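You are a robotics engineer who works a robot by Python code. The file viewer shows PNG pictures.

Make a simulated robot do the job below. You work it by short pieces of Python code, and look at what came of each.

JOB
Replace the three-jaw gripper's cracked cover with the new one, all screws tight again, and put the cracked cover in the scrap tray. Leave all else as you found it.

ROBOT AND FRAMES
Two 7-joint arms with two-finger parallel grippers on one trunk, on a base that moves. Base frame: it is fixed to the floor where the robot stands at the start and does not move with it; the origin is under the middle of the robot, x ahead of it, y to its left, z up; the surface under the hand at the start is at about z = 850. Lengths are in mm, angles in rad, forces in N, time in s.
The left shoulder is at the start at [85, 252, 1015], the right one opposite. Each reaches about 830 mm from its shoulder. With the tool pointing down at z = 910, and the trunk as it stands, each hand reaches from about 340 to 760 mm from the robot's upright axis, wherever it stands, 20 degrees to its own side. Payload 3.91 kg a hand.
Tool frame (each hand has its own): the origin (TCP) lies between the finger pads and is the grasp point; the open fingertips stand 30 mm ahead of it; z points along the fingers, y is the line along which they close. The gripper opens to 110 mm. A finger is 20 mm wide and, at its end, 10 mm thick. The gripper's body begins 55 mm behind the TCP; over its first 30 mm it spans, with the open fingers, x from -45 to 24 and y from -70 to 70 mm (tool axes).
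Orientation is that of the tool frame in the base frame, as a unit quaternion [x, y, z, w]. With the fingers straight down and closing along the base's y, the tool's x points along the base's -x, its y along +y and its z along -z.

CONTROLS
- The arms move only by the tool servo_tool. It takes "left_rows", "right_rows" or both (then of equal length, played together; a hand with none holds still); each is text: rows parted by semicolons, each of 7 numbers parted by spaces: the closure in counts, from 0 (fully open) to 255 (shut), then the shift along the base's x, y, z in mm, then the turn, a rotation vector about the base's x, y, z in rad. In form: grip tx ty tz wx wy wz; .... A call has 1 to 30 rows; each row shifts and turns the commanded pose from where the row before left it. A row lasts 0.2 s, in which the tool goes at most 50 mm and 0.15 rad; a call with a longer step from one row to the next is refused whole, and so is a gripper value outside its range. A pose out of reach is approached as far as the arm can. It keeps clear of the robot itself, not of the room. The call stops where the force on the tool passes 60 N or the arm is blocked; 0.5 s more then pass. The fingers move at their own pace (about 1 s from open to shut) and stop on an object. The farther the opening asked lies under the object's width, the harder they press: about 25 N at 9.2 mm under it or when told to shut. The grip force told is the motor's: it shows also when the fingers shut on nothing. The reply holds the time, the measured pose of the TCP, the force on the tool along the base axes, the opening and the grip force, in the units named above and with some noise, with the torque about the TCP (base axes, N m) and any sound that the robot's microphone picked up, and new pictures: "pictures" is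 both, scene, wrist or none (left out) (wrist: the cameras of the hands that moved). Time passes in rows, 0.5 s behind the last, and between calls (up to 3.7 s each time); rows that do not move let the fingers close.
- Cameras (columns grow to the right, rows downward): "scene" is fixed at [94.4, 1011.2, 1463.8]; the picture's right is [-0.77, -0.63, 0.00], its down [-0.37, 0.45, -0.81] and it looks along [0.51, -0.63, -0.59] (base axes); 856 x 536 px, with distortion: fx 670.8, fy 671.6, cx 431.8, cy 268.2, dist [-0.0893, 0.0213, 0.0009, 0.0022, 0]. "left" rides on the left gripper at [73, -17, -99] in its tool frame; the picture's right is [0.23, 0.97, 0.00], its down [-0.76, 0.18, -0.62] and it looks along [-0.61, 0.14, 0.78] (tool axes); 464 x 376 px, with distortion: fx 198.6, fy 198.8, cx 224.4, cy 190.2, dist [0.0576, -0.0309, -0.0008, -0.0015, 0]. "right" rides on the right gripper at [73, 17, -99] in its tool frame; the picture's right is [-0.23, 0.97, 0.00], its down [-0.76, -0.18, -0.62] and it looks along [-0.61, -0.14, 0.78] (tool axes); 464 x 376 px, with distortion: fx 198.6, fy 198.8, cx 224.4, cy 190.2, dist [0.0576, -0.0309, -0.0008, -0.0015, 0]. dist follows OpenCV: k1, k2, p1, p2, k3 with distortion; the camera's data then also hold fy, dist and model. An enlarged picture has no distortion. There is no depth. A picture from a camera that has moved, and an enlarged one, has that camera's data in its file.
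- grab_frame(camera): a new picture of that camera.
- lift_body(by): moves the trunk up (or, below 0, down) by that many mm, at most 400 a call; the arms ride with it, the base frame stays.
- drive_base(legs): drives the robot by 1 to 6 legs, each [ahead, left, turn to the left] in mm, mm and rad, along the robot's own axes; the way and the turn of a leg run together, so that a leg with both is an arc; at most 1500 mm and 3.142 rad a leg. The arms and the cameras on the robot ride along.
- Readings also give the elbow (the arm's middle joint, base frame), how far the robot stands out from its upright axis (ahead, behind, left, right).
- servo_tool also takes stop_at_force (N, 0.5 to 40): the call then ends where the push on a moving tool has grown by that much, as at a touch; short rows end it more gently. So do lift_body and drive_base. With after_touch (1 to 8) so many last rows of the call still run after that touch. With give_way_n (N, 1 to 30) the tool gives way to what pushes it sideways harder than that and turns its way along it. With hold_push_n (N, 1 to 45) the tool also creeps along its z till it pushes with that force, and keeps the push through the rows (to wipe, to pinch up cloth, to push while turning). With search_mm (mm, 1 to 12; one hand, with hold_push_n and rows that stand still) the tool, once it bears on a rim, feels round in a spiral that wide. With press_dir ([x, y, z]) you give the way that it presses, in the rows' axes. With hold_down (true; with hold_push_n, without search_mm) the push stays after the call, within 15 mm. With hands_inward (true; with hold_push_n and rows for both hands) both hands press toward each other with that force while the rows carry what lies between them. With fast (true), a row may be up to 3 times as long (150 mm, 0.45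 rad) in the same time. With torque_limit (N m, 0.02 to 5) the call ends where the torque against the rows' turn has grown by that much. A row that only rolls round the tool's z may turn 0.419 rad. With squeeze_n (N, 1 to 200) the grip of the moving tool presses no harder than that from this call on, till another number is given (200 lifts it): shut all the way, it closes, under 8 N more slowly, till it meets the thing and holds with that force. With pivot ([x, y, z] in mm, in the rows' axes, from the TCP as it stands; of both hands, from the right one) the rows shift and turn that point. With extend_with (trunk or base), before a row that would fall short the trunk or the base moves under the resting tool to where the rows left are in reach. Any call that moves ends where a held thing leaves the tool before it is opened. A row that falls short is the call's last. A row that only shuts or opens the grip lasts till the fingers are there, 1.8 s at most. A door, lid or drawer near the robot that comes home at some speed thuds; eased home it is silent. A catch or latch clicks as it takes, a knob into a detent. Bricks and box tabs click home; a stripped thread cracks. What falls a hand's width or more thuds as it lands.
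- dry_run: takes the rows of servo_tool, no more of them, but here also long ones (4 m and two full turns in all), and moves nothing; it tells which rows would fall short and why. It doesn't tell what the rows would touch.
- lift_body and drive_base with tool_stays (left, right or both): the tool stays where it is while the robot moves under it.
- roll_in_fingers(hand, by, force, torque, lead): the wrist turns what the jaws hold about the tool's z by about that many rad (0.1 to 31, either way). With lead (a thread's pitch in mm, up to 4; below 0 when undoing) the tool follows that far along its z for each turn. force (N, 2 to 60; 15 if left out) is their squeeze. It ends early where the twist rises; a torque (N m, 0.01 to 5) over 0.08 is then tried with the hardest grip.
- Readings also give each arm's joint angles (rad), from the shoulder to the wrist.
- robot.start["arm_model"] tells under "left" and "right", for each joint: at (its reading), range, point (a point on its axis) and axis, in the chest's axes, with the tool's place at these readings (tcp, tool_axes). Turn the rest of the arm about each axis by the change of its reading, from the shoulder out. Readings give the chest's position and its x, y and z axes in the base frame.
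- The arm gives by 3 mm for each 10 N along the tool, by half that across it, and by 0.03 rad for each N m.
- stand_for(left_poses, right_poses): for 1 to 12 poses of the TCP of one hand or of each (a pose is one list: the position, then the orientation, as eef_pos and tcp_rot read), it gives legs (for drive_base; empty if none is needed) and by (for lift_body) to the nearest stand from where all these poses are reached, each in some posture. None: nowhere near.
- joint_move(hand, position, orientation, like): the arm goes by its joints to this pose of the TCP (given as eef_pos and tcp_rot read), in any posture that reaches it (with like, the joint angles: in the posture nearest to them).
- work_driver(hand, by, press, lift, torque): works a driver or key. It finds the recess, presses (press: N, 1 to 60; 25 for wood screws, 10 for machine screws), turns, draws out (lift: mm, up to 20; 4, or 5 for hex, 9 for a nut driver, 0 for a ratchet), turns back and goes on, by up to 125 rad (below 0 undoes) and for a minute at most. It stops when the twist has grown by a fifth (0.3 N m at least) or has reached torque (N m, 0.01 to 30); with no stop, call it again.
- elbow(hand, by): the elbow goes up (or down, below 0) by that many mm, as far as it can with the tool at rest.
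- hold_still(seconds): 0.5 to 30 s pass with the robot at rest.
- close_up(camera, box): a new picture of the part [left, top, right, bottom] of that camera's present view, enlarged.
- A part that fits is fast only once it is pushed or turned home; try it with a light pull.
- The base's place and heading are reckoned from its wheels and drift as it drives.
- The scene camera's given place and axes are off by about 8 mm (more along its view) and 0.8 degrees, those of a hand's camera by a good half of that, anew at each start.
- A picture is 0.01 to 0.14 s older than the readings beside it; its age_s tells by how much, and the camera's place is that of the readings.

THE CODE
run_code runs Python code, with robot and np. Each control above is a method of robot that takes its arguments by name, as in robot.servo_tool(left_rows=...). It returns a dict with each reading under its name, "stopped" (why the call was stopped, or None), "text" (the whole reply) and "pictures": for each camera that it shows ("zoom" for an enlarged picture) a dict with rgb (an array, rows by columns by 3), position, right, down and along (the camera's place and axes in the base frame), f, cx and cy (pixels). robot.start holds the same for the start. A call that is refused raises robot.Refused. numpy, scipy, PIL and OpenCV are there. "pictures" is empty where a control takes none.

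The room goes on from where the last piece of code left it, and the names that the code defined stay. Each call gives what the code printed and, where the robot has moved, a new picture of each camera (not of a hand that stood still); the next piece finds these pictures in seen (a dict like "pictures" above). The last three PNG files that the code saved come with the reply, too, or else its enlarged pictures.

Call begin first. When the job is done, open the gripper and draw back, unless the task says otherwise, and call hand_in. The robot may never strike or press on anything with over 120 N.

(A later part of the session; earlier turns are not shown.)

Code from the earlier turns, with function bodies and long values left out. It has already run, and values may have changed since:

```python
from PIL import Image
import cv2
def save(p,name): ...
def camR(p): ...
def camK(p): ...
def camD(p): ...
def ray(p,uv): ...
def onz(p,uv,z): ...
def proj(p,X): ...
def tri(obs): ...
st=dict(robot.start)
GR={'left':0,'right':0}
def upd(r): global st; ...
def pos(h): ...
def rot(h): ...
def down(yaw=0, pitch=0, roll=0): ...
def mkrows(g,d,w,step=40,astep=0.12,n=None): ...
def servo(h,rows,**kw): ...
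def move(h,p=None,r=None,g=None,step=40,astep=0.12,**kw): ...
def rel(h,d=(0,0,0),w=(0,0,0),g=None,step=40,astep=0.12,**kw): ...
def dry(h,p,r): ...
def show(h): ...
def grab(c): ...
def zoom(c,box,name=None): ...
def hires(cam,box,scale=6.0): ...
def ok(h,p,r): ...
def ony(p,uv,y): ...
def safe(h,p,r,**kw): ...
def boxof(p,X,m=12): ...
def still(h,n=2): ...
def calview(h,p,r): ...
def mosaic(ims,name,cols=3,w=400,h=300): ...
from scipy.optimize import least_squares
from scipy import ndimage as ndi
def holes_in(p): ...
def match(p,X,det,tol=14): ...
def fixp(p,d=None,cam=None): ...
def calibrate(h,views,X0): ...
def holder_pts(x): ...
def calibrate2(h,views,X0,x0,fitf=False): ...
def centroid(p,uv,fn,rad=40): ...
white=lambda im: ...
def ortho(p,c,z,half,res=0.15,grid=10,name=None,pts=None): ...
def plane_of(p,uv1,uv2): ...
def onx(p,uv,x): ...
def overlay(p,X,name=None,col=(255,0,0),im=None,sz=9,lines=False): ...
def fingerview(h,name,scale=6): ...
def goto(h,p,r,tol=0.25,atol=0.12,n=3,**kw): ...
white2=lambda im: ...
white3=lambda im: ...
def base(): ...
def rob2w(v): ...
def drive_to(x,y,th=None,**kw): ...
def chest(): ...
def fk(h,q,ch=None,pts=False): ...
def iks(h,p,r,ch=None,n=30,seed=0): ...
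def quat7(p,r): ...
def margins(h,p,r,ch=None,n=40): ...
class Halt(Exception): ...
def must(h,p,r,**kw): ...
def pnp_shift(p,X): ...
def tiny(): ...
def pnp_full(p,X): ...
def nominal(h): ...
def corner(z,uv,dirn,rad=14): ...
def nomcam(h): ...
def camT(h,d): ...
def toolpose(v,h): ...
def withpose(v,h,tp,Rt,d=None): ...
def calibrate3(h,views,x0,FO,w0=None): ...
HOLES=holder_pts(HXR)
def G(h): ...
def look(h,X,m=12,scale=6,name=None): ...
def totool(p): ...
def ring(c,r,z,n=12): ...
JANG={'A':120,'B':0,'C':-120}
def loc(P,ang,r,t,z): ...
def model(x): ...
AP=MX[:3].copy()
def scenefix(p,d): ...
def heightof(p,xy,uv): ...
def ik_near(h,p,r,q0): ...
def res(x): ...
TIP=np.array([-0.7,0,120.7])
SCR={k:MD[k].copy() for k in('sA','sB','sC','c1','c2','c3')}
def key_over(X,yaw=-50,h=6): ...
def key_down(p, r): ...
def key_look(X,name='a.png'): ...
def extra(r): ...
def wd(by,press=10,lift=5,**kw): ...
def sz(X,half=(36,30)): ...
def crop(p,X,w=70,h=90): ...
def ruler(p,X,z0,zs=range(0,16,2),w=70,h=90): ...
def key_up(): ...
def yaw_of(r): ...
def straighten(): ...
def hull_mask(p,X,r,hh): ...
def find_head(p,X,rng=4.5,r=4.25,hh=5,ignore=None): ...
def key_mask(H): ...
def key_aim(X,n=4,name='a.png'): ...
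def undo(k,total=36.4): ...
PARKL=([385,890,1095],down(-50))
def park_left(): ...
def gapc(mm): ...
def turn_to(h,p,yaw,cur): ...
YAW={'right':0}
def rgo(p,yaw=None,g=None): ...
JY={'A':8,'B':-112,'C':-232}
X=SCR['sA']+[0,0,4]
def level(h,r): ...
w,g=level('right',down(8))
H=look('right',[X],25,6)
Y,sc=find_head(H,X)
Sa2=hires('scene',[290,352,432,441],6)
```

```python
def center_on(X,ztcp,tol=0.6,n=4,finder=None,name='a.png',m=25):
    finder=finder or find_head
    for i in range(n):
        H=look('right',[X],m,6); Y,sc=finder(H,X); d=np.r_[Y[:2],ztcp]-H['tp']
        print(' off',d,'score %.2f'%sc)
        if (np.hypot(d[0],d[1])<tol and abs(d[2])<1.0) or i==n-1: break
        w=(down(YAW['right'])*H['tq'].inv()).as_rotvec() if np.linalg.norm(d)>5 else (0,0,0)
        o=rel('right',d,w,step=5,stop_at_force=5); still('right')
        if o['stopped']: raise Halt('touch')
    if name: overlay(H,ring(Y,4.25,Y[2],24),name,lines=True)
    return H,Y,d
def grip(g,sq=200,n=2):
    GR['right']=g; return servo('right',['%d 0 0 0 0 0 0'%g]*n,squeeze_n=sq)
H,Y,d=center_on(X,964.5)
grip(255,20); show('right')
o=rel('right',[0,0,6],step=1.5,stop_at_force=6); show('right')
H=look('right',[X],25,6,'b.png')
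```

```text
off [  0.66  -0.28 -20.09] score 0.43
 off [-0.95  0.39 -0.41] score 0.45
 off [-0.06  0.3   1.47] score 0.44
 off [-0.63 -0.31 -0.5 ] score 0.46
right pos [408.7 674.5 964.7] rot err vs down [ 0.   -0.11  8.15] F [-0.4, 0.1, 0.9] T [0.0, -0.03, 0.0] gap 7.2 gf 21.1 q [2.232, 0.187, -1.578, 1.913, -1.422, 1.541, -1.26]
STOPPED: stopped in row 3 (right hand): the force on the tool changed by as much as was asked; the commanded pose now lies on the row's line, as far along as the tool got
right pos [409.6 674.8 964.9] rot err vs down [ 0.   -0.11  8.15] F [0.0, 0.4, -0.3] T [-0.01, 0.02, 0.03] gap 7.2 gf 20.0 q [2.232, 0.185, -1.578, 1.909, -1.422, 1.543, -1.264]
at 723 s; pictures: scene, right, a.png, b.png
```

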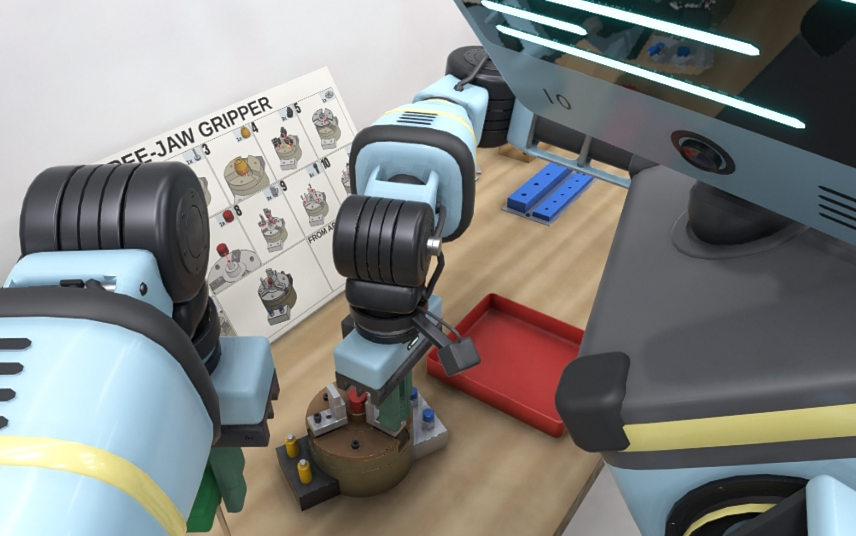

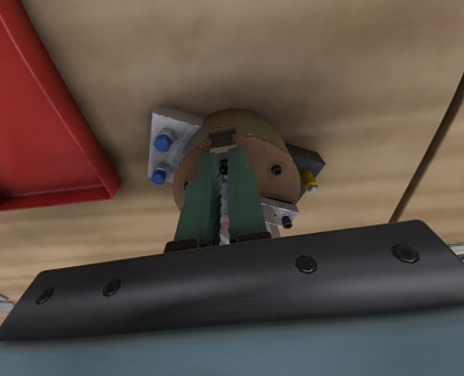

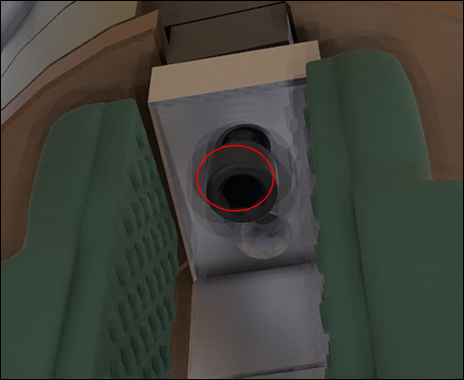

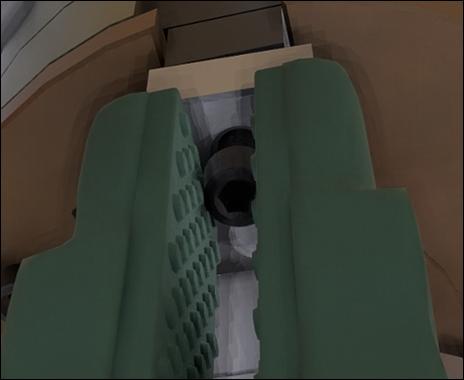

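```python
def fmean(h):
    r=upd(robot.hold_still(seconds=0.5)); return np.array(st[h+'_wrist_force'])
print(fmean('right'))
rel('right',[0,0,1.2]); print('pull',fmean('right'),pos('right'))
o=rel('right',[0,0,0],[0,0,np.radians(22)],astep=0.1,torque_limit=0.3); print('after turn',fmean('right'),pos('right'),st['right_ft_torque'])
o=rel('right',[0,0,5],step=1.0,stop_at_force=5); print(fmean('right'),pos('right'))
H=look('right',[X],25,6,'a.png')
```

```text
[ 0.  -1.4  0.3]
pull [-0.1 -0.5  0.2] [410.4 673.8 965.8]
after turn [ 0.5 -1.2  0.4] [410.1 674.1 966. ] [0.0, 0.01, 0.0]
[0.  0.3 1. ] [411.  675.8 971.5]
at 728 s; pictures: scene, right, a.png
```

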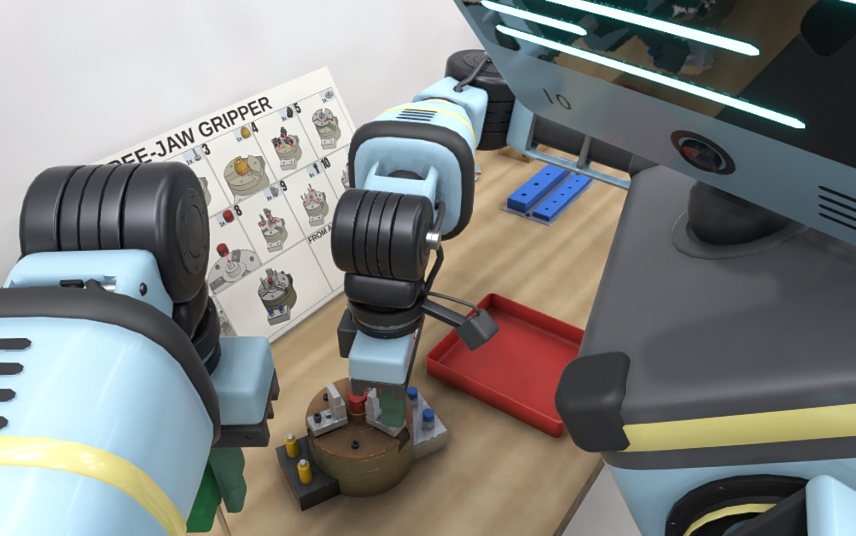

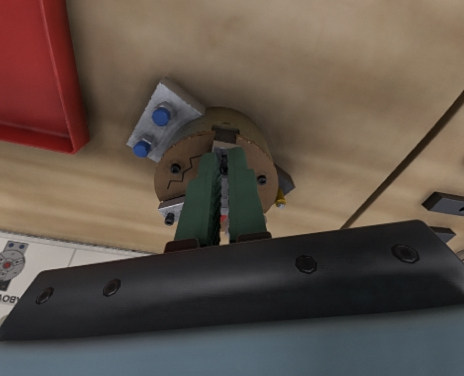

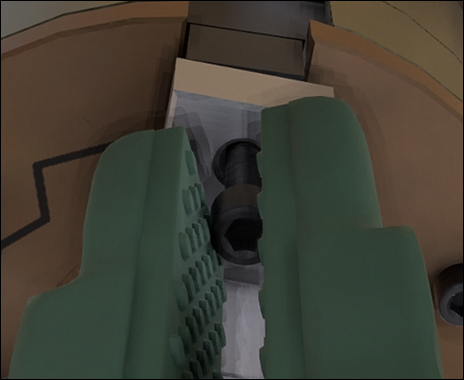

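```python
YAW['right']=30
o=rel('right',[0,0,12],step=2,stop_at_force=5)
if o['stopped']: raise Halt('caught')
rel('right',[0,0,40],step=10); rgo([440,590,1000],-40); still('right'); show('right')
tw=pos('right')+rot('right').apply([0,0,35])
H=look('right',[tw],25,6,'a.png'); Zs=sz(tw); save(Zs,'b.png')
```

```text
right pos [439.4 592.  999.8] rot err vs down [ -0.12   0.12 -39.88] F [-0.3, 0.7, 0.0] T [0.0, 0.0, -0.03] gap 7.2 gf 20.3 q [2.33, 0.459, -1.583, 2.075, -1.319, 1.548, -0.536]
at 734 s; pictures: scene, right, a.png, b.png
```

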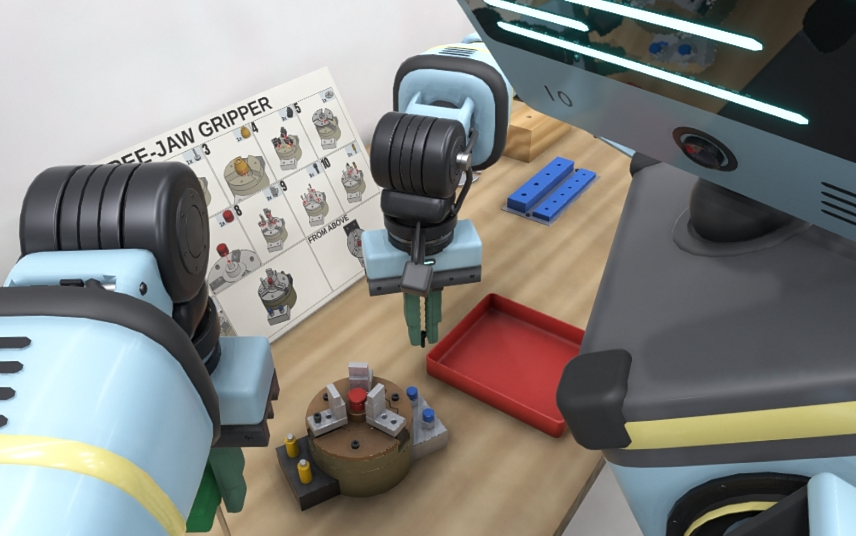

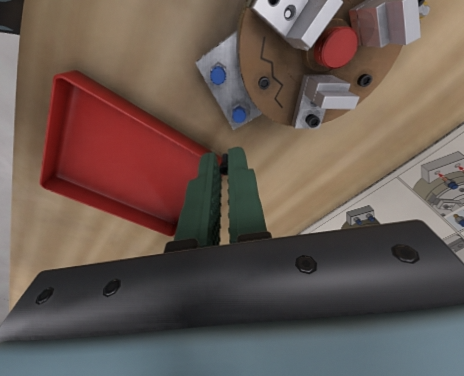

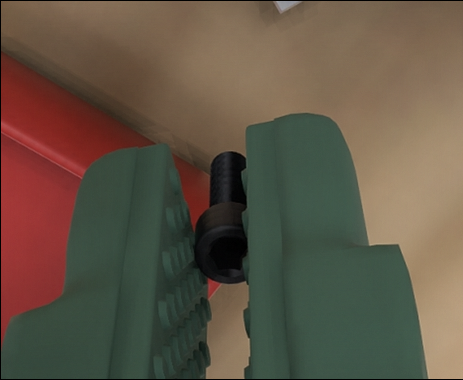

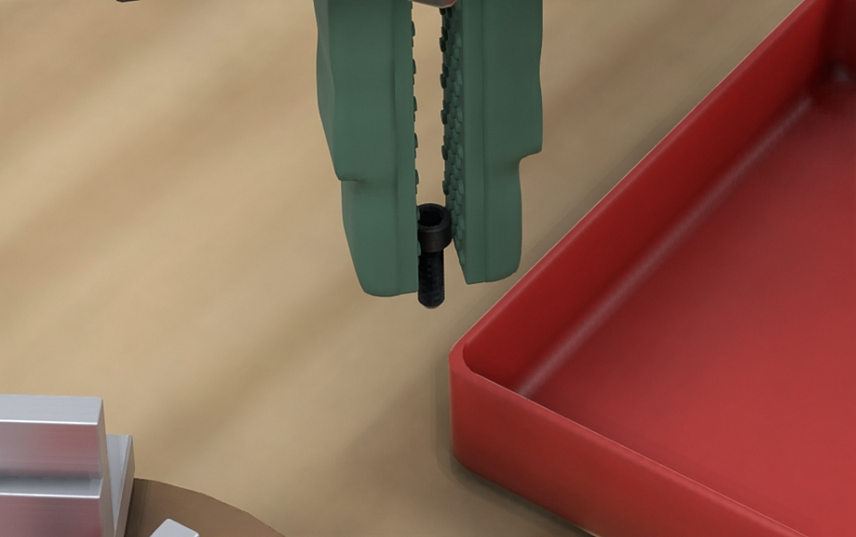

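```python
Hs=H; Zs1=Zs
rgo([440,590,1000],-128); still('right'); g2=G('right')
Zs2=sz(tw); im=Zs2['rgb'].copy()
for x in (-10,10):
    overlay(Zs2,g2['tp']+g2['tq'].apply([[x,13.6,0],[x,13.6,30],[x,-13.6,30]]),im=im,lines=True)
overlay(Zs2,g2['tp']+g2['tq'].apply([[0,0,z] for z in(30,35,40,45)]),im=im,col=(0,255,255),sz=5)
Image.fromarray(cv2.resize(im[150:380,300:560],None,fx=3,fy=3,interpolation=cv2.INTER_CUBIC)).save('a.png')
Ht=totool(Hs)
for z in (22,23,24,25): print('head',onz(Ht,(229,252),z))
for z in (38,40,42,44): print('tip',onz(Ht,(229,166),z))
```

```text
head [-0.74  0.19 22.  ]
head [-1.37  0.04 23.  ]
head [-1.99 -0.1  24.  ]
head [-2.62 -0.24 25.  ]
tip [ 1.15  0.6  38.  ]
tip [ 0.09  0.36 40.  ]
tip [-0.97  0.12 42.  ]
tip [-2.04 -0.12 44.  ]
at 737 s; pictures: scene, right, a.png
```

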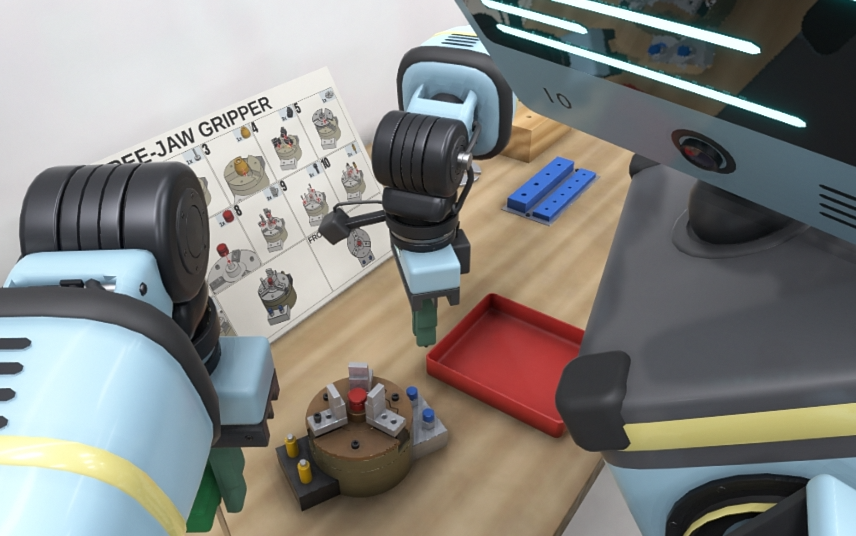

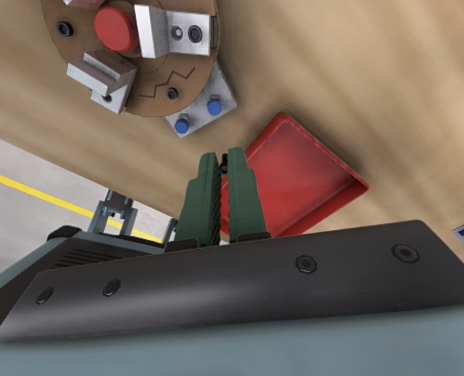

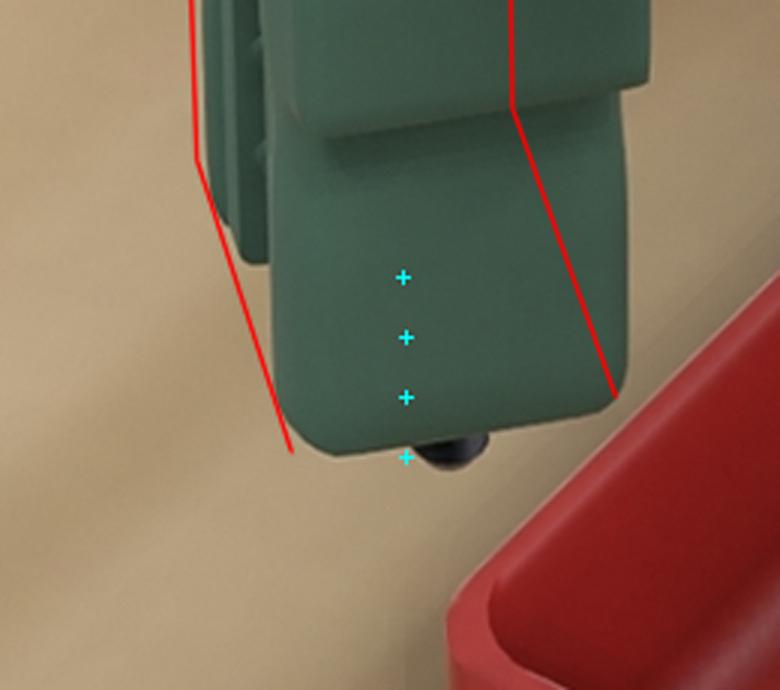

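```python
STIP=np.array([-2.0,0,44.3])
def holder_shift(H):
    det=holes_in(H); uv=proj(H,HOLES); ids=[];obs=[]
    for i,u in enumerate(uv):
        D=np.linalg.norm(det[:,:2]-u,axis=1)
        if D.min()<22: ids.append(i);obs.append(det[D.argmin(),:2])
    obs=np.array(obs)
    def f(t):
        q=dict(H);q['position']=H['position']+t; return np.r_[(proj(q,HOLES[ids])-obs).ravel()/0.7,t/1.0]
    s=least_squares(f,np.zeros(3),loss='soft_l1'); return s.x,ids,np.sqrt(np.mean(s.fun**2))
def shifted(H,t):
    q=dict(H);q['position']=H['position']+t;q['tp']=H['tp']+t; return q
def holder_look():
    H=look('right',HOLES,12,3.5); t,ids,e=holder_shift(H); print('  holder reg',t,ids,'%.2f'%e); return shifted(H,t)
def aim(lookf,pt_tool,target,tol=0.45,n=5,ztol=1.0,sf=4):
    """bring the tool-frame point to target (world, as registered by lookf)"""
    for i in range(n):
        H=lookf(); d=np.array(target)-(H['tp']+H['tq'].apply(pt_tool)); print('  off',d)
        if (np.hypot(d[0],d[1])<tol and abs(d[2])<ztol) or i==n-1: break
        w=(down(YAW['right'])*H['tq'].inv()).as_rotvec() if np.linalg.norm(d)>5 else (0,0,0)
        if abs(d[2])<0.6: d[2]=0
        o=rel('right',d,w,step=6,stop_at_force=sf); still('right')
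        if o['stopped']: raise Halt('touch')
    return H,d
def over_holder(i,z=930):
    rgo([520,300,1000],-87); rgo(np.r_[HOLES[i][:2],980]); rgo(np.r_[HOLES[i][:2],z]); still('right')
over_holder(5)
H,d=aim(holder_look,STIP,HOLES[5]+[0,0,4])
Hz=look('right',[HOLES[5]],22,6,'a.png')
```

```text
holder reg [ 0.2  -0.1   0.47] [5, 7, 8, 9] 0.19
  off [  0.23   0.97 -19.27]
  holder reg [ 0.49 -0.26 -0.25] [8, 9] 0.35
  off [-0.85 -0.42  0.55]
  holder reg [-0.11 -0.39 -0.72] [8, 9] 0.44
  off [0.01 0.1  0.44]
at 745 s; pictures: scene, right, a.png
```

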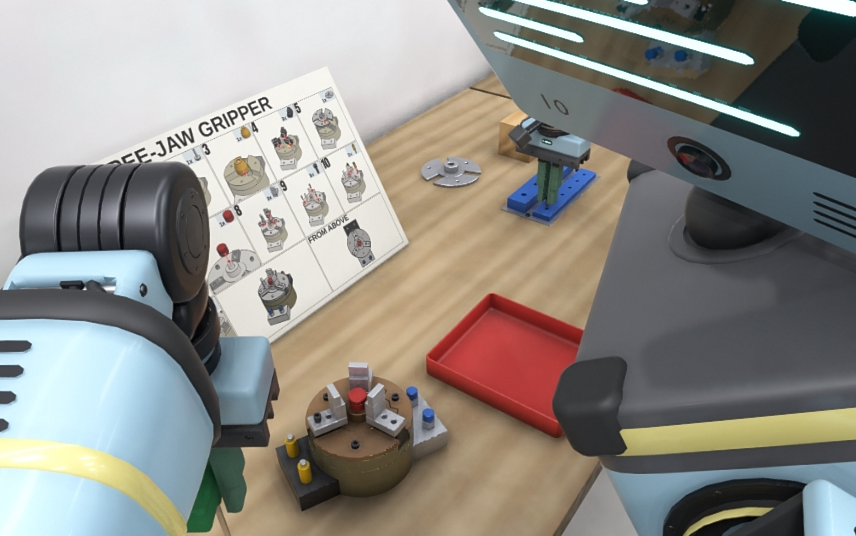

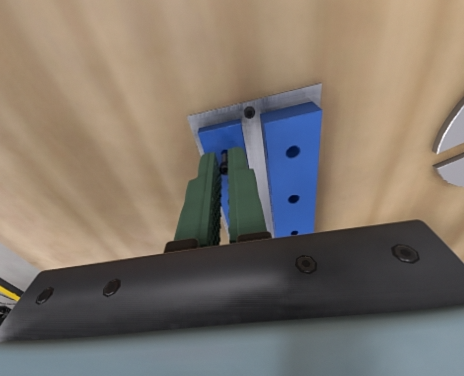

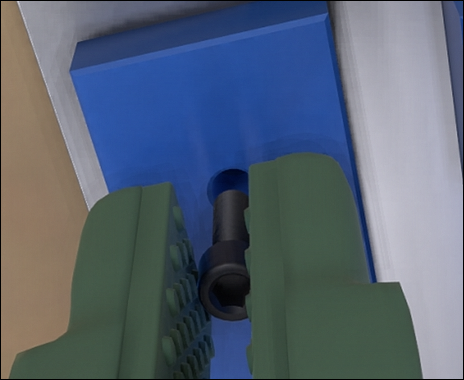

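```python
def sink(dz,sf=4,step=1.0):
    z0=G('right')['tp'][2]; o=servo('right',mkrows(GR['right'],[0,0,-dz],[0,0,0],step=step),stop_at_force=sf); F=fmean('right'); g=G('right')
    print('  sank %.1f of %.1f'%(z0-g['tp'][2],dz),'F',F,'tcp',g['tp']); return g,o
g,o=sink(16)
print('tip z',g['tp'][2]-STIP[2])
Hz=look('right',[HOLES[5]],22,6,'a.png'); save(sz(HOLES[5]),'b.png')
```

```text
sank 14.1 of 16.0 F [-0.2 -1.1  2.5] tcp [555.36 119.09 895.59]
tip z 851.2939864977353
at 749 s; pictures: scene, right, a.png, b.png
```

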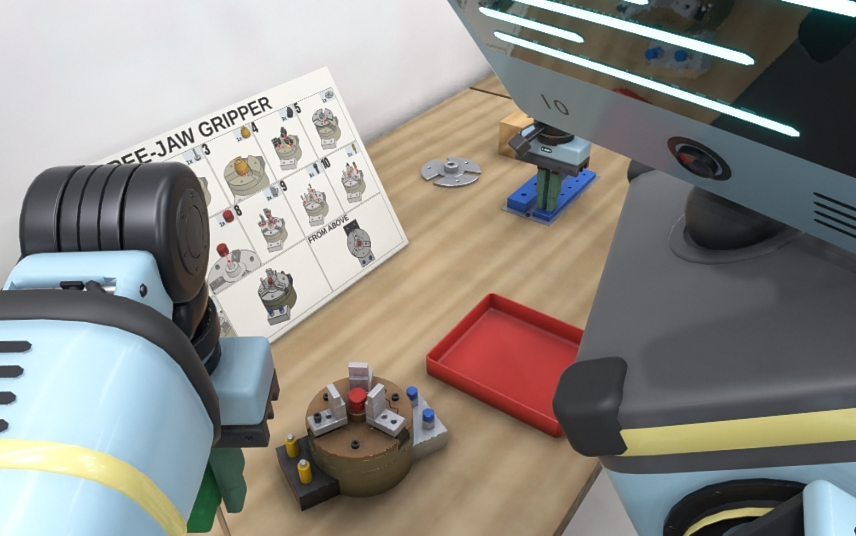

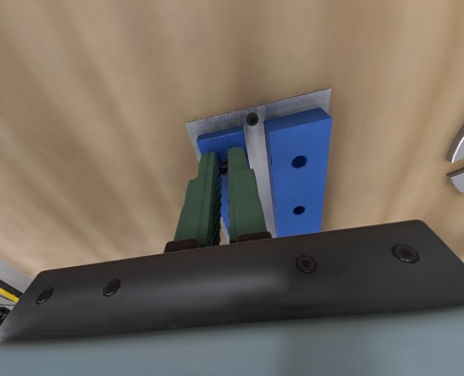

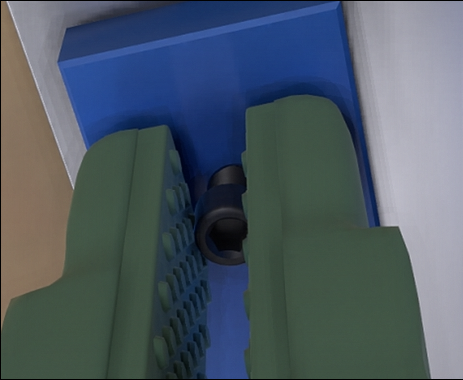

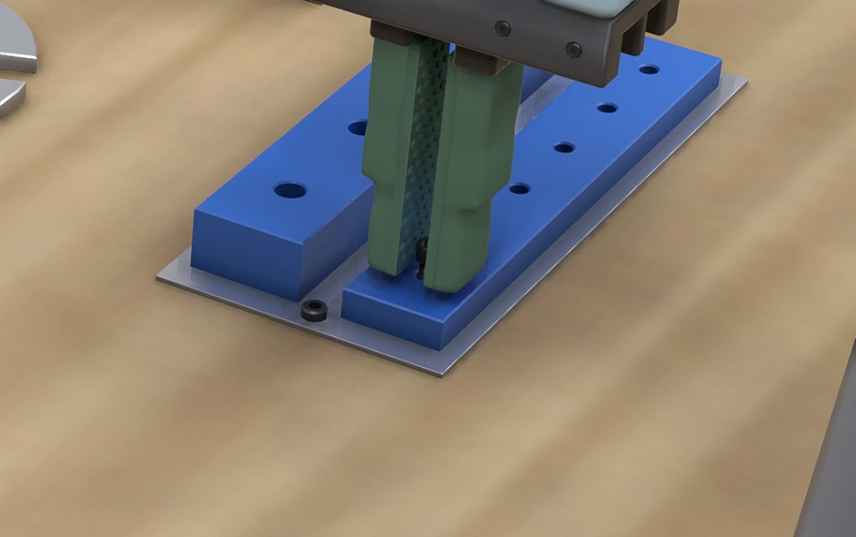

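```python
def release(mm=16,up=30):
    GR['right']=gapc(mm); servo('right',['%d 0 0 0 0 0 0'%GR['right']]*2); rel('right',[0,0,12],step=3); rel('right',[0,0,up],step=15)
release(); still('right'); Hz=look('right',[HOLES[5]],22,6,'a.png')
def find_socket(p,X,rng=3.5):
    """hex recess of a head whose top is at X[2]: dark disc r=2 inside a lighter ring"""
    O=ortho(p,X,X[2],8,0.1,0); v=np.log(O['clean'].astype(np.float32).max(2)+6)
    yy,xx=np.mgrid[-45:46,-45:46]; rr=np.hypot(xx,yy)*0.1
    t=((rr>2.45)&(rr<3.6))/((rr>2.45)&(rr<3.6)).sum()-(rr<2.0)/(rr<2.0).sum()
    sc=cv2.matchTemplate(v,t.astype(np.float32),cv2.TM_CCORR)
    dark=cv2.matchTemplate(v,((rr<4)/(rr<4).sum()).astype(np.float32),cv2.TM_CCORR)
    s2=sc-0.5*dark; j=np.unravel_index(s2.argmax(),s2.shape); return O['xy'](j[1]+45,j[0]+45),sc[j]
def screw_in_hand(ztip,name=None):
    H=look('right',[pos('right')+rot('right').apply([0,0,35])],25,6); Ht=totool(H)
    im=cv2.GaussianBlur(H['rgb'].astype(np.float32),(0,0),0.8)
    def edge(X0,X1,inside_first):
        ts=np.linspace(0,1,200); P=np.array(X0)+ts[:,None]*(np.array(X1)-np.array(X0)); uv=proj(Ht,P)
        v=ndi.map_coordinates(im.max(2),[uv[:,1],uv[:,0]],order=1); th=(np.median(v[:15])+55)/2 if np.median(v[:15])>70 else None
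        if th is None: return None
        i=np.argmax(v<th); return P[i]
    a=edge([9,0,ztip-0.6],[-6,0,ztip-0.6],0); b=edge([-13,-0.5,ztip-20.6],[3,-0.5,ztip-20.6],0)
    xt=a[0]-2.5; xh=None if b is None else b[0]+4.22
    print('  in hand: tip x %.2f, head x %s'%(xt,xh))
    if name:
        o=overlay(Ht,ring([xt,0],2.5,ztip-.6,20),lines=True)
        if xh is not None: overlay(Ht,ring([xh,0],4.25,ztip-20.6,20),im=o,lines=True)
        Image.fromarray(o[70:310,130:330]).save(name)
    return np.array([xt,0,ztip]),xh
def over_screw(X,yaw,z=985):
    if pos('right')[1]<400: rgo(np.r_[pos('right')[:2],990]); rgo([500,400,1015],(YAW['right']+yaw)/2,g=gapc(18))
    rgo([X[0],X[1],1015],yaw,g=gapc(18))
    w,g=level('right',down(yaw)); rel('right',np.r_[X[:2],z]-g['tp'],w,step=12); still('right')
X=SCR['sB']+[0,0,4.4]
over_screw(X,JY['B'])
H,Y,d=center_on(X,964.5,tol=0.7,finder=find_socket,name='b.png')
```

```text
off [  2.4    1.48 -19.23] score 1.05
 off [-0.17  0.17 -0.26] score 1.07
at 761 s; pictures: scene, right, a.png, b.png
```

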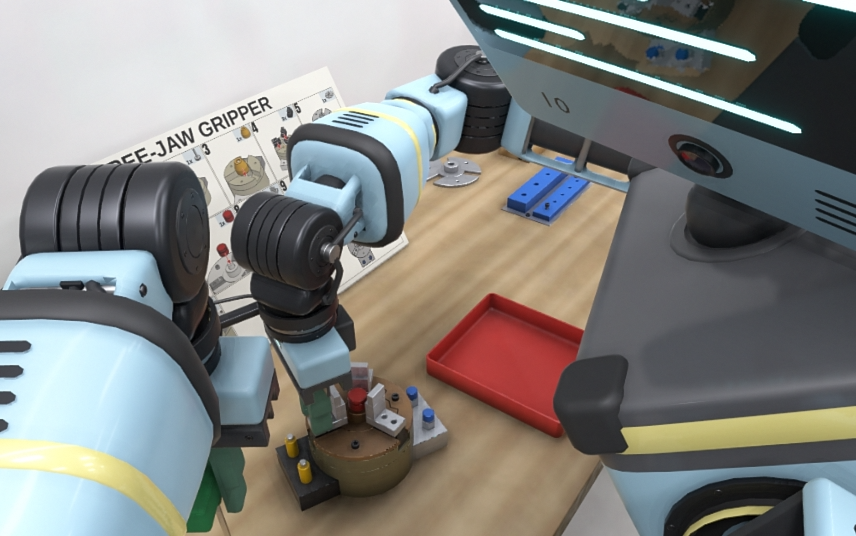

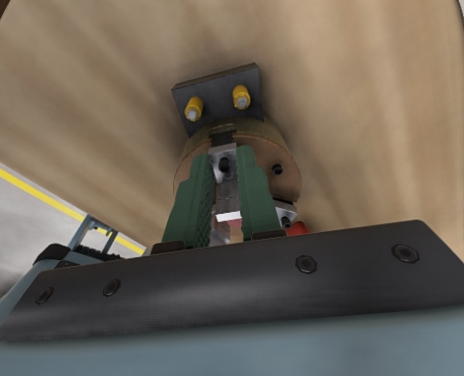

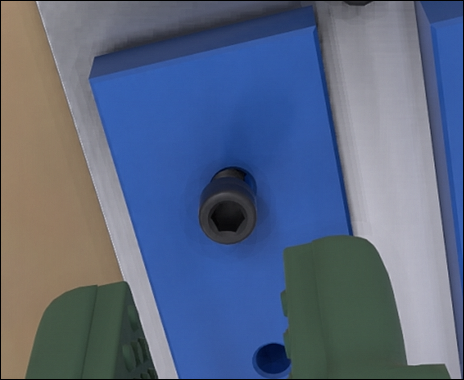

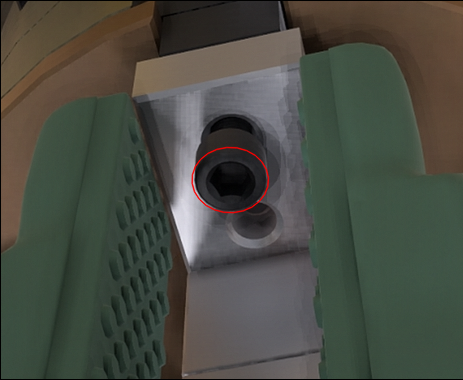

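```python
def pull_screw(maxstrokes=12,ang=22):
    y0=YAW['right']; grip(255,20); print('  gap',st['right_finger_gap'])
    if st['right_finger_gap']<5: raise Halt('missed')
    cur=0
    for k in range(maxstrokes):
        rel('right',[0,0,0.6],[0,0,np.radians(ang-cur)],astep=0.1,torque_limit=0.3); cur=ang; YAW['right']=y0+cur
        z0=pos('right')[2]
        o=rel('right',[0,0,6],step=1.0,stop_at_force=5)
        if not o['stopped']: break
        print('  still held, stroke',k,fmean('right'),pos('right'))
        GR['right']=gapc(13); servo('right',['%d 0 0 0 0 0 0'%GR['right']]*2)
        rel('right',[0,0,-0.6-max(0,pos('right')[2]-z0)],[0,0,np.radians(-2*ang)],astep=0.14); cur=-ang; YAW['right']=y0+cur; grip(255,20)
    else: raise Halt('not free')
    o=rel('right',[0,0,12],step=2,stop_at_force=5)
    if o['stopped']: raise Halt('caught')
    rel('right',[0,0,1012-pos('right')[2]],step=10); print('  gap',st['right_finger_gap'])
def store(i,ztip):
    rgo([500,420,1012],(YAW['right']-87)/2); rgo([520,300,1000],-87); still('right')
    tip,xh=screw_in_hand(ztip,'a.png')
    if abs(tip[0])>5 or (xh is not None and abs(xh-tip[0])>1.8): raise Halt('screw sits oddly')
    over_holder(i,ztip+861+22); H,d=aim(holder_look,tip,HOLES[i]+[0,0,4])
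    g,o=sink(15.5); zt=g['tp'][2]-ztip; print('  tip z',zt)
    if zt>854: raise Halt('not in')
    release(); still('right'); look('right',[HOLES[i]],22,6,'b.png')
ztip=H['tp'][2]-X[2]+21
pull_screw(); store(4,ztip)
```

```text
gap 7.5
  gap 7.3
  in hand: tip x -0.74, head x -0.01618090452261267
  holder reg [ 0.45 -0.46 -0.09] [4, 5, 6, 7, 8, 9] 4.24
  off [ -2.27   0.15 -18.55]
  holder reg [0.24 0.47 0.27] [5, 7, 8, 9] 6.04
  off [-0.37 -0.38  0.1 ]
  holder reg [-0.41  0.39  0.62] [5, 7, 8, 9] 5.95
  off [ 0.39  0.07 -0.07]
STOPPED: stopped in row 16 (right hand): the force on the tool changed by as much as was asked; the commanded pose now lies on the row's line, as far along as the tool got
  sank 13.1 of 15.5 F [ 0.6 -0.2  0.7] tcp [557.05  87.7  895.85]
  tip z 851.4876012090817
at 786 s; pictures: scene, right, a.png, b.png
```

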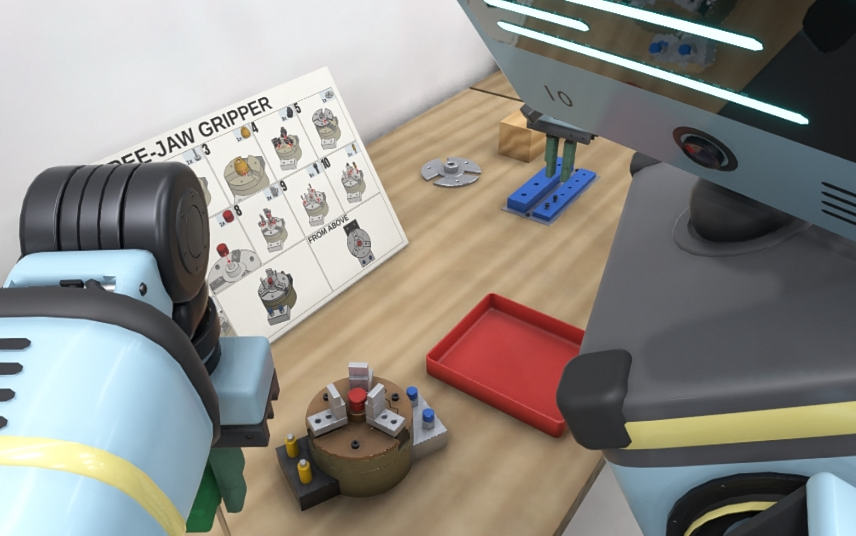

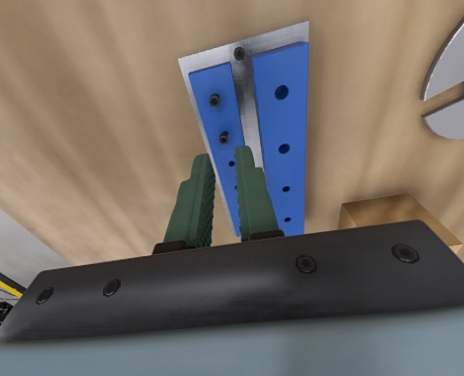

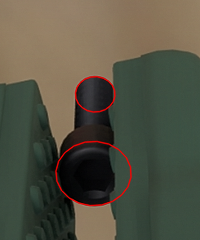

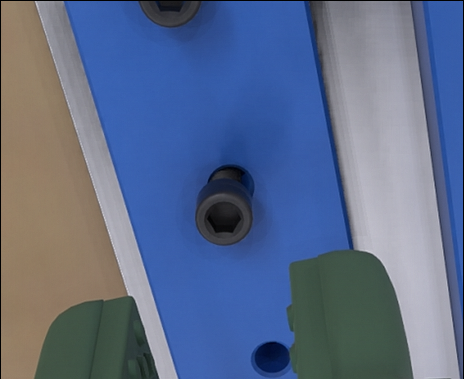

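```python
OCC={5,4}
def holder_shift(H):
    det=holes_in(H); uv=proj(H,HOLES); ids=[];obs=[]
    for i,u in enumerate(uv):
        if i in OCC or len(det)==0: continue
        D=np.linalg.norm(det[:,:2]-u,axis=1)
        if D.min()<16: ids.append(i);obs.append(det[D.argmin(),:2])
    if not ids: return np.zeros(3),ids,0
    obs=np.array(obs)
    def f(t):
        q=dict(H);q['position']=H['position']+t; return np.r_[(proj(q,HOLES[ids])-obs).ravel()/0.7,t/0.7]
    s=least_squares(f,np.zeros(3),loss='soft_l1'); return s.x,ids,np.sqrt(np.mean(s.fun**2))
X=SCR['sC']+[0,0,4.4]
rgo(np.r_[pos('right')[:2],990]); rgo([500,400,1015],-130); rgo([X[0],X[1],1015],-200)
print(dry('right',[X[0],X[1],965],down(-232)),st['right_joint angles'])
over_screw(X,JY['C']); print(st['right_joint angles'])
H,Y,d=center_on(X,964.5,tol=0.7,finder=find_socket,name='b.png')
```

```text
every row is in reach [2.225, 0.321, -1.471, 1.798, -1.391, 1.682, 2.131]
[2.206, 0.321, -1.552, 1.81, -1.431, 1.6, 2.698]
 off [ -1.59   0.57 -21.63] score 1.17
 off [ 0.66 -1.95  1.51] score 1.17
 off [-0.19  0.91 -1.4 ] score 1.25
 off [ 0.52 -0.52  0.73] score 1.21
at 799 s; pictures: scene, right, b.png
```

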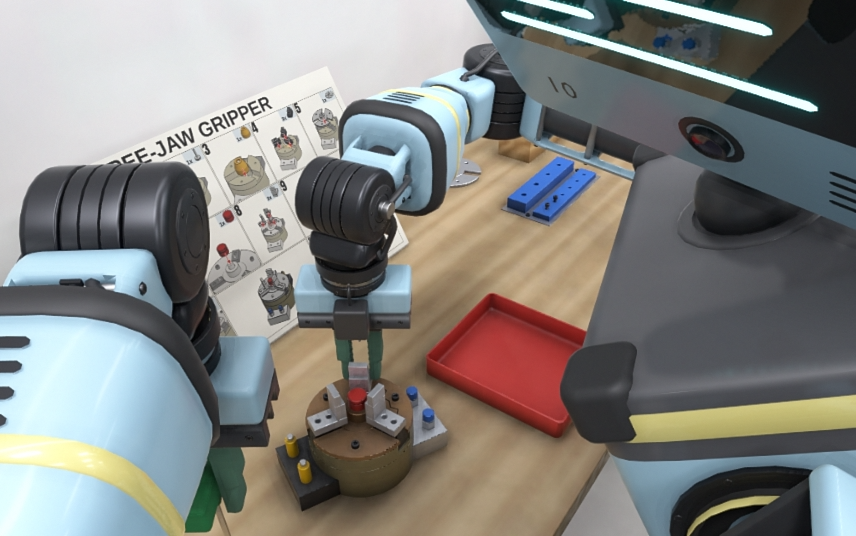

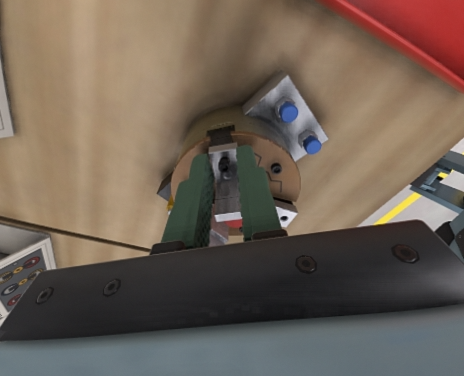

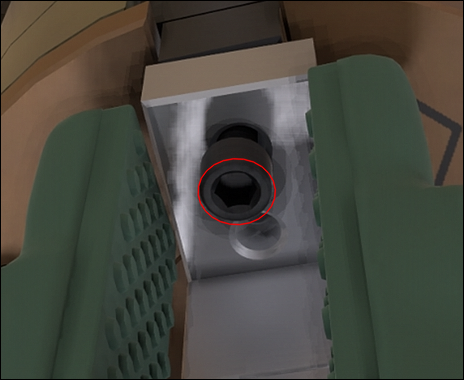

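```python
ztip=H['tp'][2]-X[2]+21
pull_screw(ang=16); store(3,ztip); OCC.add(3)
```

```text
gap 7.4
  gap 7.4
  in hand: tip x 0.32, head x 0.9486432160804013
  holder reg [ 0.07 -0.14 -0.94] [3, 6, 7, 8, 9] 0.70
  off [ -0.53   2.36 -18.19]
  holder reg [-0.23 -0.75 -0.89] [6, 7, 8] 0.63
  off [-1.43  0.44  1.06]
  holder reg [-0.7  -0.16 -1.38] [6, 7, 8, 9] 0.72
  off [-0.08  0.33  0.05]
STOPPED: stopped in row 16 (right hand): the force on the tool changed by as much as was asked; the commanded pose now lies on the row's line, as far along as the tool got
  sank 14.6 of 15.5 F [ 0.3 -0.9  0.1] tcp [558.95  57.2  895.23]
  tip z 851.8582654784298
at 824 s; pictures: scene, right, a.png, b.png
```

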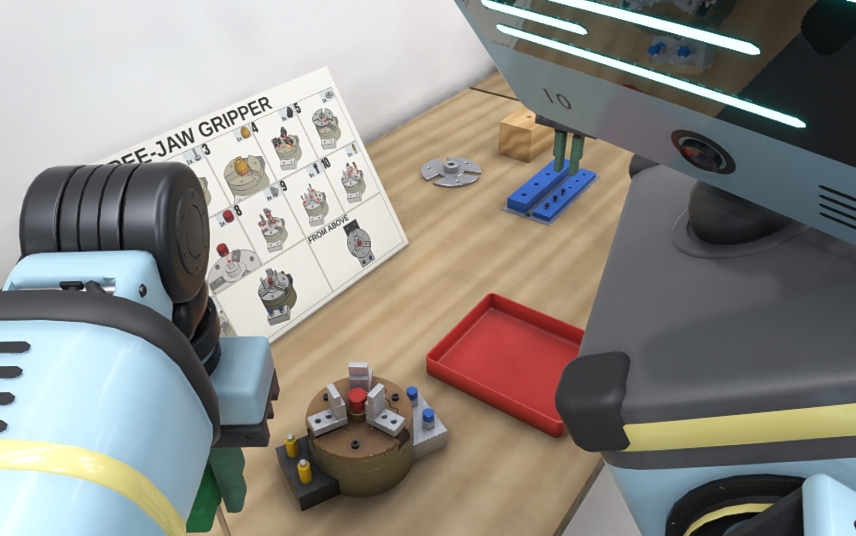

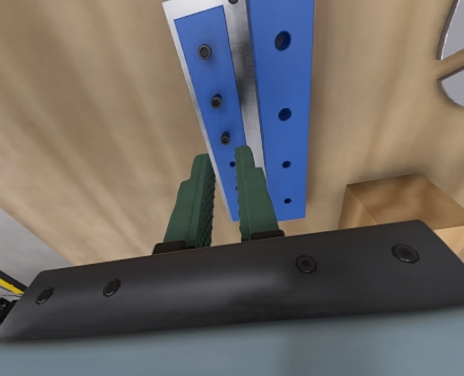

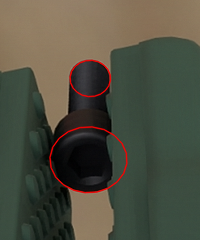

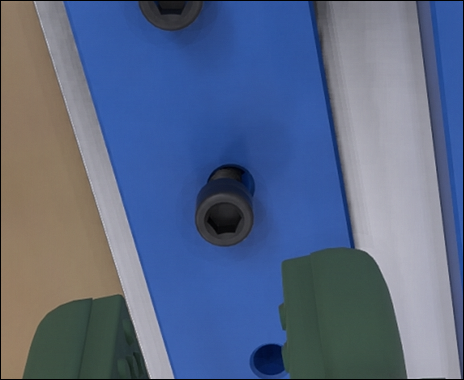

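```python
def find_circle(p,X,radii,rng=3,res=0.1):
    """centre of concentric circular edges (radius list) on the plane z=X[2]"""
    radii=np.atleast_1d(radii); half=max(radii)+rng+1; O=ortho(p,X,X[2],half,res,0); im=O['clean'].astype(np.float32)
    green=(im[...,1]>im[...,0]+10)&(im[...,1]>im[...,2]+3)&(im[...,0]<95); bad=ndi.binary_dilation(green|(im.max(2)<3),iterations=6)
    v=cv2.GaussianBlur(np.log(im+15),(0,0),1.2); gx=cv2.Sobel(v,cv2.CV_32F,1,0);gy=cv2.Sobel(v,cv2.CV_32F,0,1)
    A=(gx*gx).sum(2);B=(gx*gy).sum(2);C=(gy*gy).sum(2); nrm=np.sqrt(A+C)+0.15; nrm=nrm*np.sqrt(nrm)
    w=(~bad)/nrm; a=((A-C)*w).astype(np.float32);b=(2*B*w).astype(np.float32)
    n=int((max(radii)+0.5)/res); yy,xx=np.mgrid[-n:n+1,-n:n+1]; rr=np.hypot(xx,yy)*res; th=np.arctan2(yy,xx)
    k=sum(np.exp(-0.5*((rr-r)/0.12)**2) for r in radii); k/=k.sum()
    sc=cv2.matchTemplate(a,(k*np.cos(2*th)).astype(np.float32),cv2.TM_CCORR)+cv2.matchTemplate(b,(k*np.sin(2*th)).astype(np.float32),cv2.TM_CCORR)
    j=np.unravel_index(sc.argmax(),sc.shape); return O['xy'](j[1]+n,j[0]+n),sc.max()
def best_radius(p,X,rs,**kw):
    out=[(r,)+find_circle(p,X,r,**kw) for r in rs]; out.sort(key=lambda t:-t[2]); return out[:3]
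rgo(np.r_[pos('right')[:2],990]); rgo([500,400,1015],-40,g=gapc(40)); rgo([455,681,1020],8,g=0); still('right')
J0=look('right',np.r_[ring(AP,62,910),ring(AP,25,960)],8,6)
O=ortho(J0,loc(AP,120,35,0,932),932,(24,18),0.08,5,'a.png')
for r in (45.3,33.5):
    print(best_radius(J0,loc(AP,120,r,0,932),np.arange(2.4,4.2,0.1)))
```

```text
[(np.float64(2.9000000000000004), array([409.52, 675.54, 932.  ]), np.float32(1.1908698)), (np.float64(2.8000000000000003), array([409.52, 675.54, 932.  ]), np.float32(1.1737722)), (np.float64(3.0000000000000004), array([409.52, 675.64, 932.  ]), np.float32(0.9956323))]
[(np.float64(2.8000000000000003), array([421.4, 676.7, 932. ]), np.float32(0.93098783)), (np.float64(2.7), array([421.4, 676.7, 932. ]), np.float32(0.92811924)), (np.float64(2.6), array([421.2, 676.8, 932. ]), np.float32(0.8439137))]
at 830 s; pictures: scene, right, a.png
```

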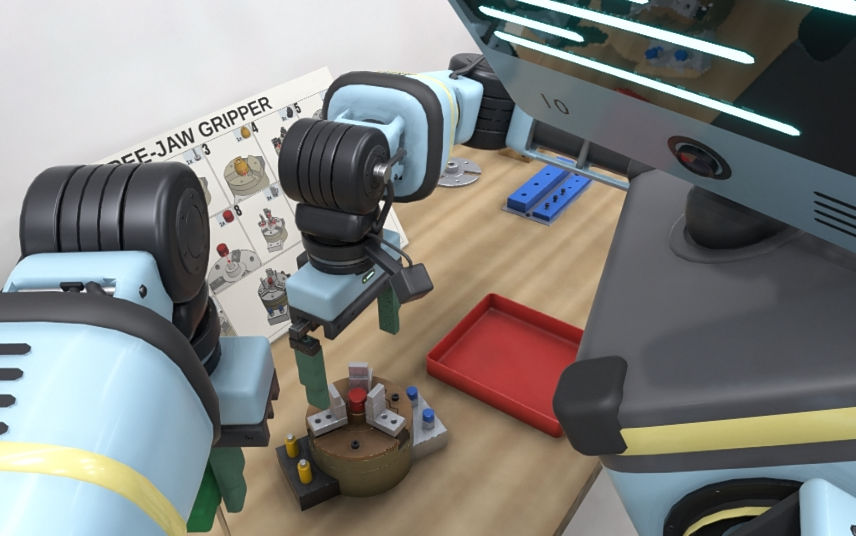

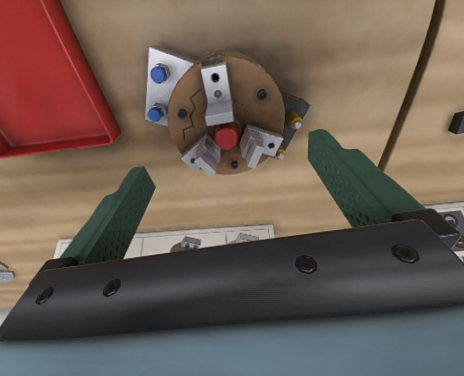

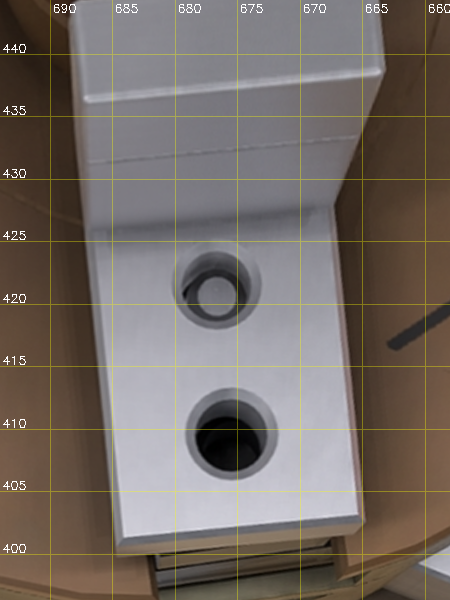

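```python
def radial(j): a=np.radians(AP[2]+JANG[j]); return np.array([np.cos(a),np.sin(a),0])
def jaw_finder(rad):
    def f(H,X):
        Y,sc=find_circle(H,np.array(X)+15.3*rad,[3.6,2.9],rng=3); return Y-15.3*rad,sc
    return f
def over_part(X,yaw,g,z):
    if pos('right')[1]<560 or pos('right')[0]>530: 
        rgo(np.r_[pos('right')[:2],1015])
    rgo([X[0],X[1],1015],yaw,g=g)
    w,gg=level('right',down(yaw)); rel('right',np.r_[X[:2],z]-gg['tp'],w,step=12); still('right')
def center2(X,ztcp,finder,tol=0.6,n=4,name='a.png',m=30,mark=None):
    for i in range(n):
        H=look('right',[X],m,6); Y,sc=finder(H,X); d=np.r_[Y[:2],ztcp]-H['tp']
        print(' off',d,'score %.2f'%sc)
        if (np.hypot(d[0],d[1])<tol and abs(d[2])<1.3) or i==n-1: break
        big=np.linalg.norm(d)>5
        w=(down(YAW['right'])*H['tq'].inv()).as_rotvec() if big else (0,0,0)
        if not big:
            d=d*0.8
            if abs(d[2])<1.0: d[2]=0
        o=rel('right',d,w,step=5,stop_at_force=5); still('right')
        if o['stopped']: raise Halt('touch')
    if name: overlay(H,(mark(Y) if mark else ring(Y,1,Y[2],24)),name,lines=True)
    return H,Y,d
def take_jaw(j):
    rad=radial(j); X=loc(AP,JANG[j],30,0,932)
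    over_part(X,JY[j],gapc(32),975)
    H,Y,d=center2(X,954.5,jaw_finder(rad),mark=lambda Y:ring(Y+15.3*rad,3.6,932,24))
    grip(255,200); print(' gap',st['right_finger_gap'],'F',fmean('right'))
    if abs(st['right_finger_gap']-19)>2.5: raise Halt('gap')
    o=rel('right',[0,0,12],step=1.5,stop_at_force=8); print(fmean('right'))
    if o['stopped']: raise Halt('caught')
    rel('right',[0,0,45],step=10); return H['tp'][2]
zg=take_jaw('A'); still('right'); Hj=look('right',[pos('right')+[0,0,-25]],35,6,'b.png')
```

```text
off [  0.79   0.82 -20.9 ] score 0.39
 off [-0.86 -0.64  0.18] score 0.38
 off [ 0.2  -0.08 -0.55] score 0.39
 gap 19.8 F [ 0.4 -0.4  1.4]
[-0.8 -0.6  0.2]
at 842 s; pictures: scene, right, a.png, b.png
```

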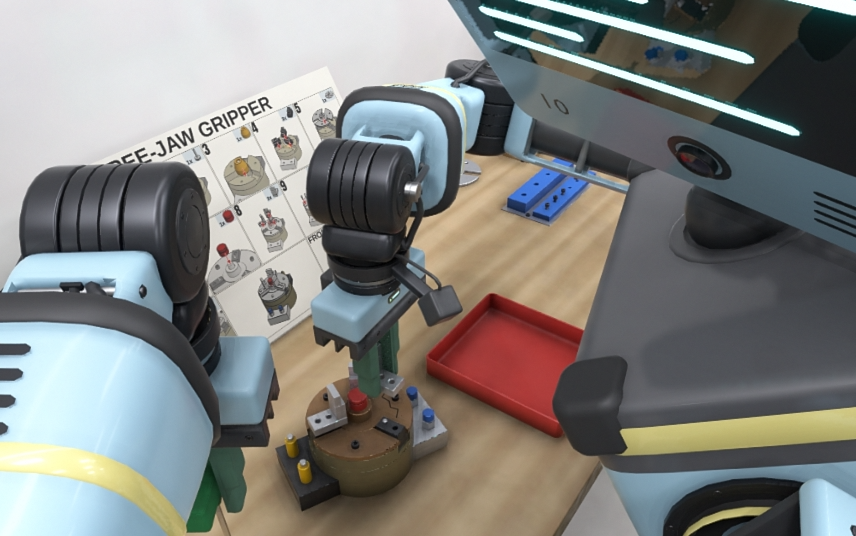

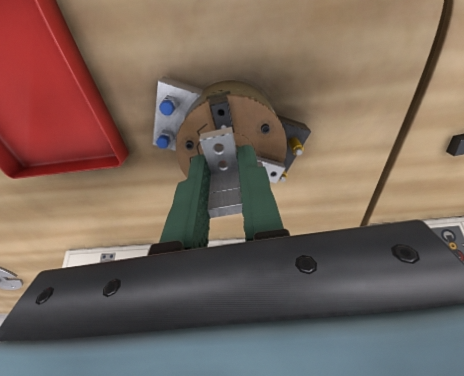

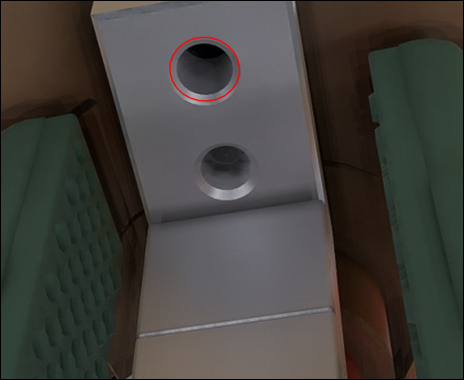

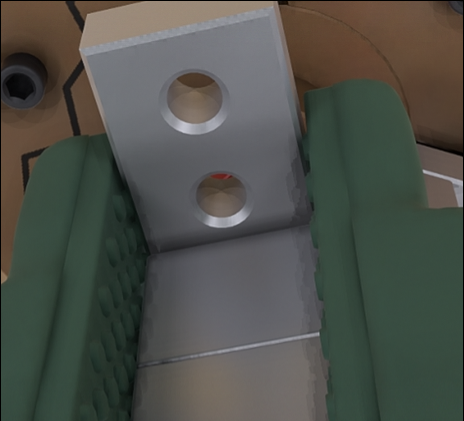

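```python
SPOT={'A':np.array([575,510.]),'B':np.array([575,430.]),'C':np.array([575,350.]),'cap':np.array([575,270.])}
def set_down(xy,zbot,yaw=-87,open_mm=34):
    rgo(np.r_[pos('right')[:2],1015]); rgo(np.r_[xy,1000],yaw); 
    w,g=level('right',down(yaw)); rel('right',np.r_[xy,850+zbot+12]-g['tp'],w,step=15)
    g,o=sink(16,sf=4,step=1.0); print('  bottom z',g['tp'][2]-zbot)
    if not o['stopped'] and st['right_wrist_force'][2]<2: raise Halt('no touch')
    release(open_mm,up=50); return g
JAWSET={}
JAWSET['A']=set_down(SPOT['A'],zg-922); still('right')
look('right',[np.r_[SPOT['A'],860]],35,6,'a.png')
```

```text
sank 15.6 of 16.0 F [0.3 0.  0.8] tcp [574.99 512.3  880.91]
  bottom z 847.8642916414947
Traceback (most recent call last):
  File "code77", line 10, in <module>
    JAWSET['A']=set_down(SPOT['A'],zg-922); still('right')
                ~~~~~~~~^^^^^^^^^^^^^^^^^^
  File "code77", line 7, in set_down
    if not o['stopped'] and st['right_wrist_force'][2]<2: raise Halt('no touch')
                                                          ^^^^^^^^^^^^^^^^^^^^^^
Halt: no touch
at 852 s; pictures: scene, right
```

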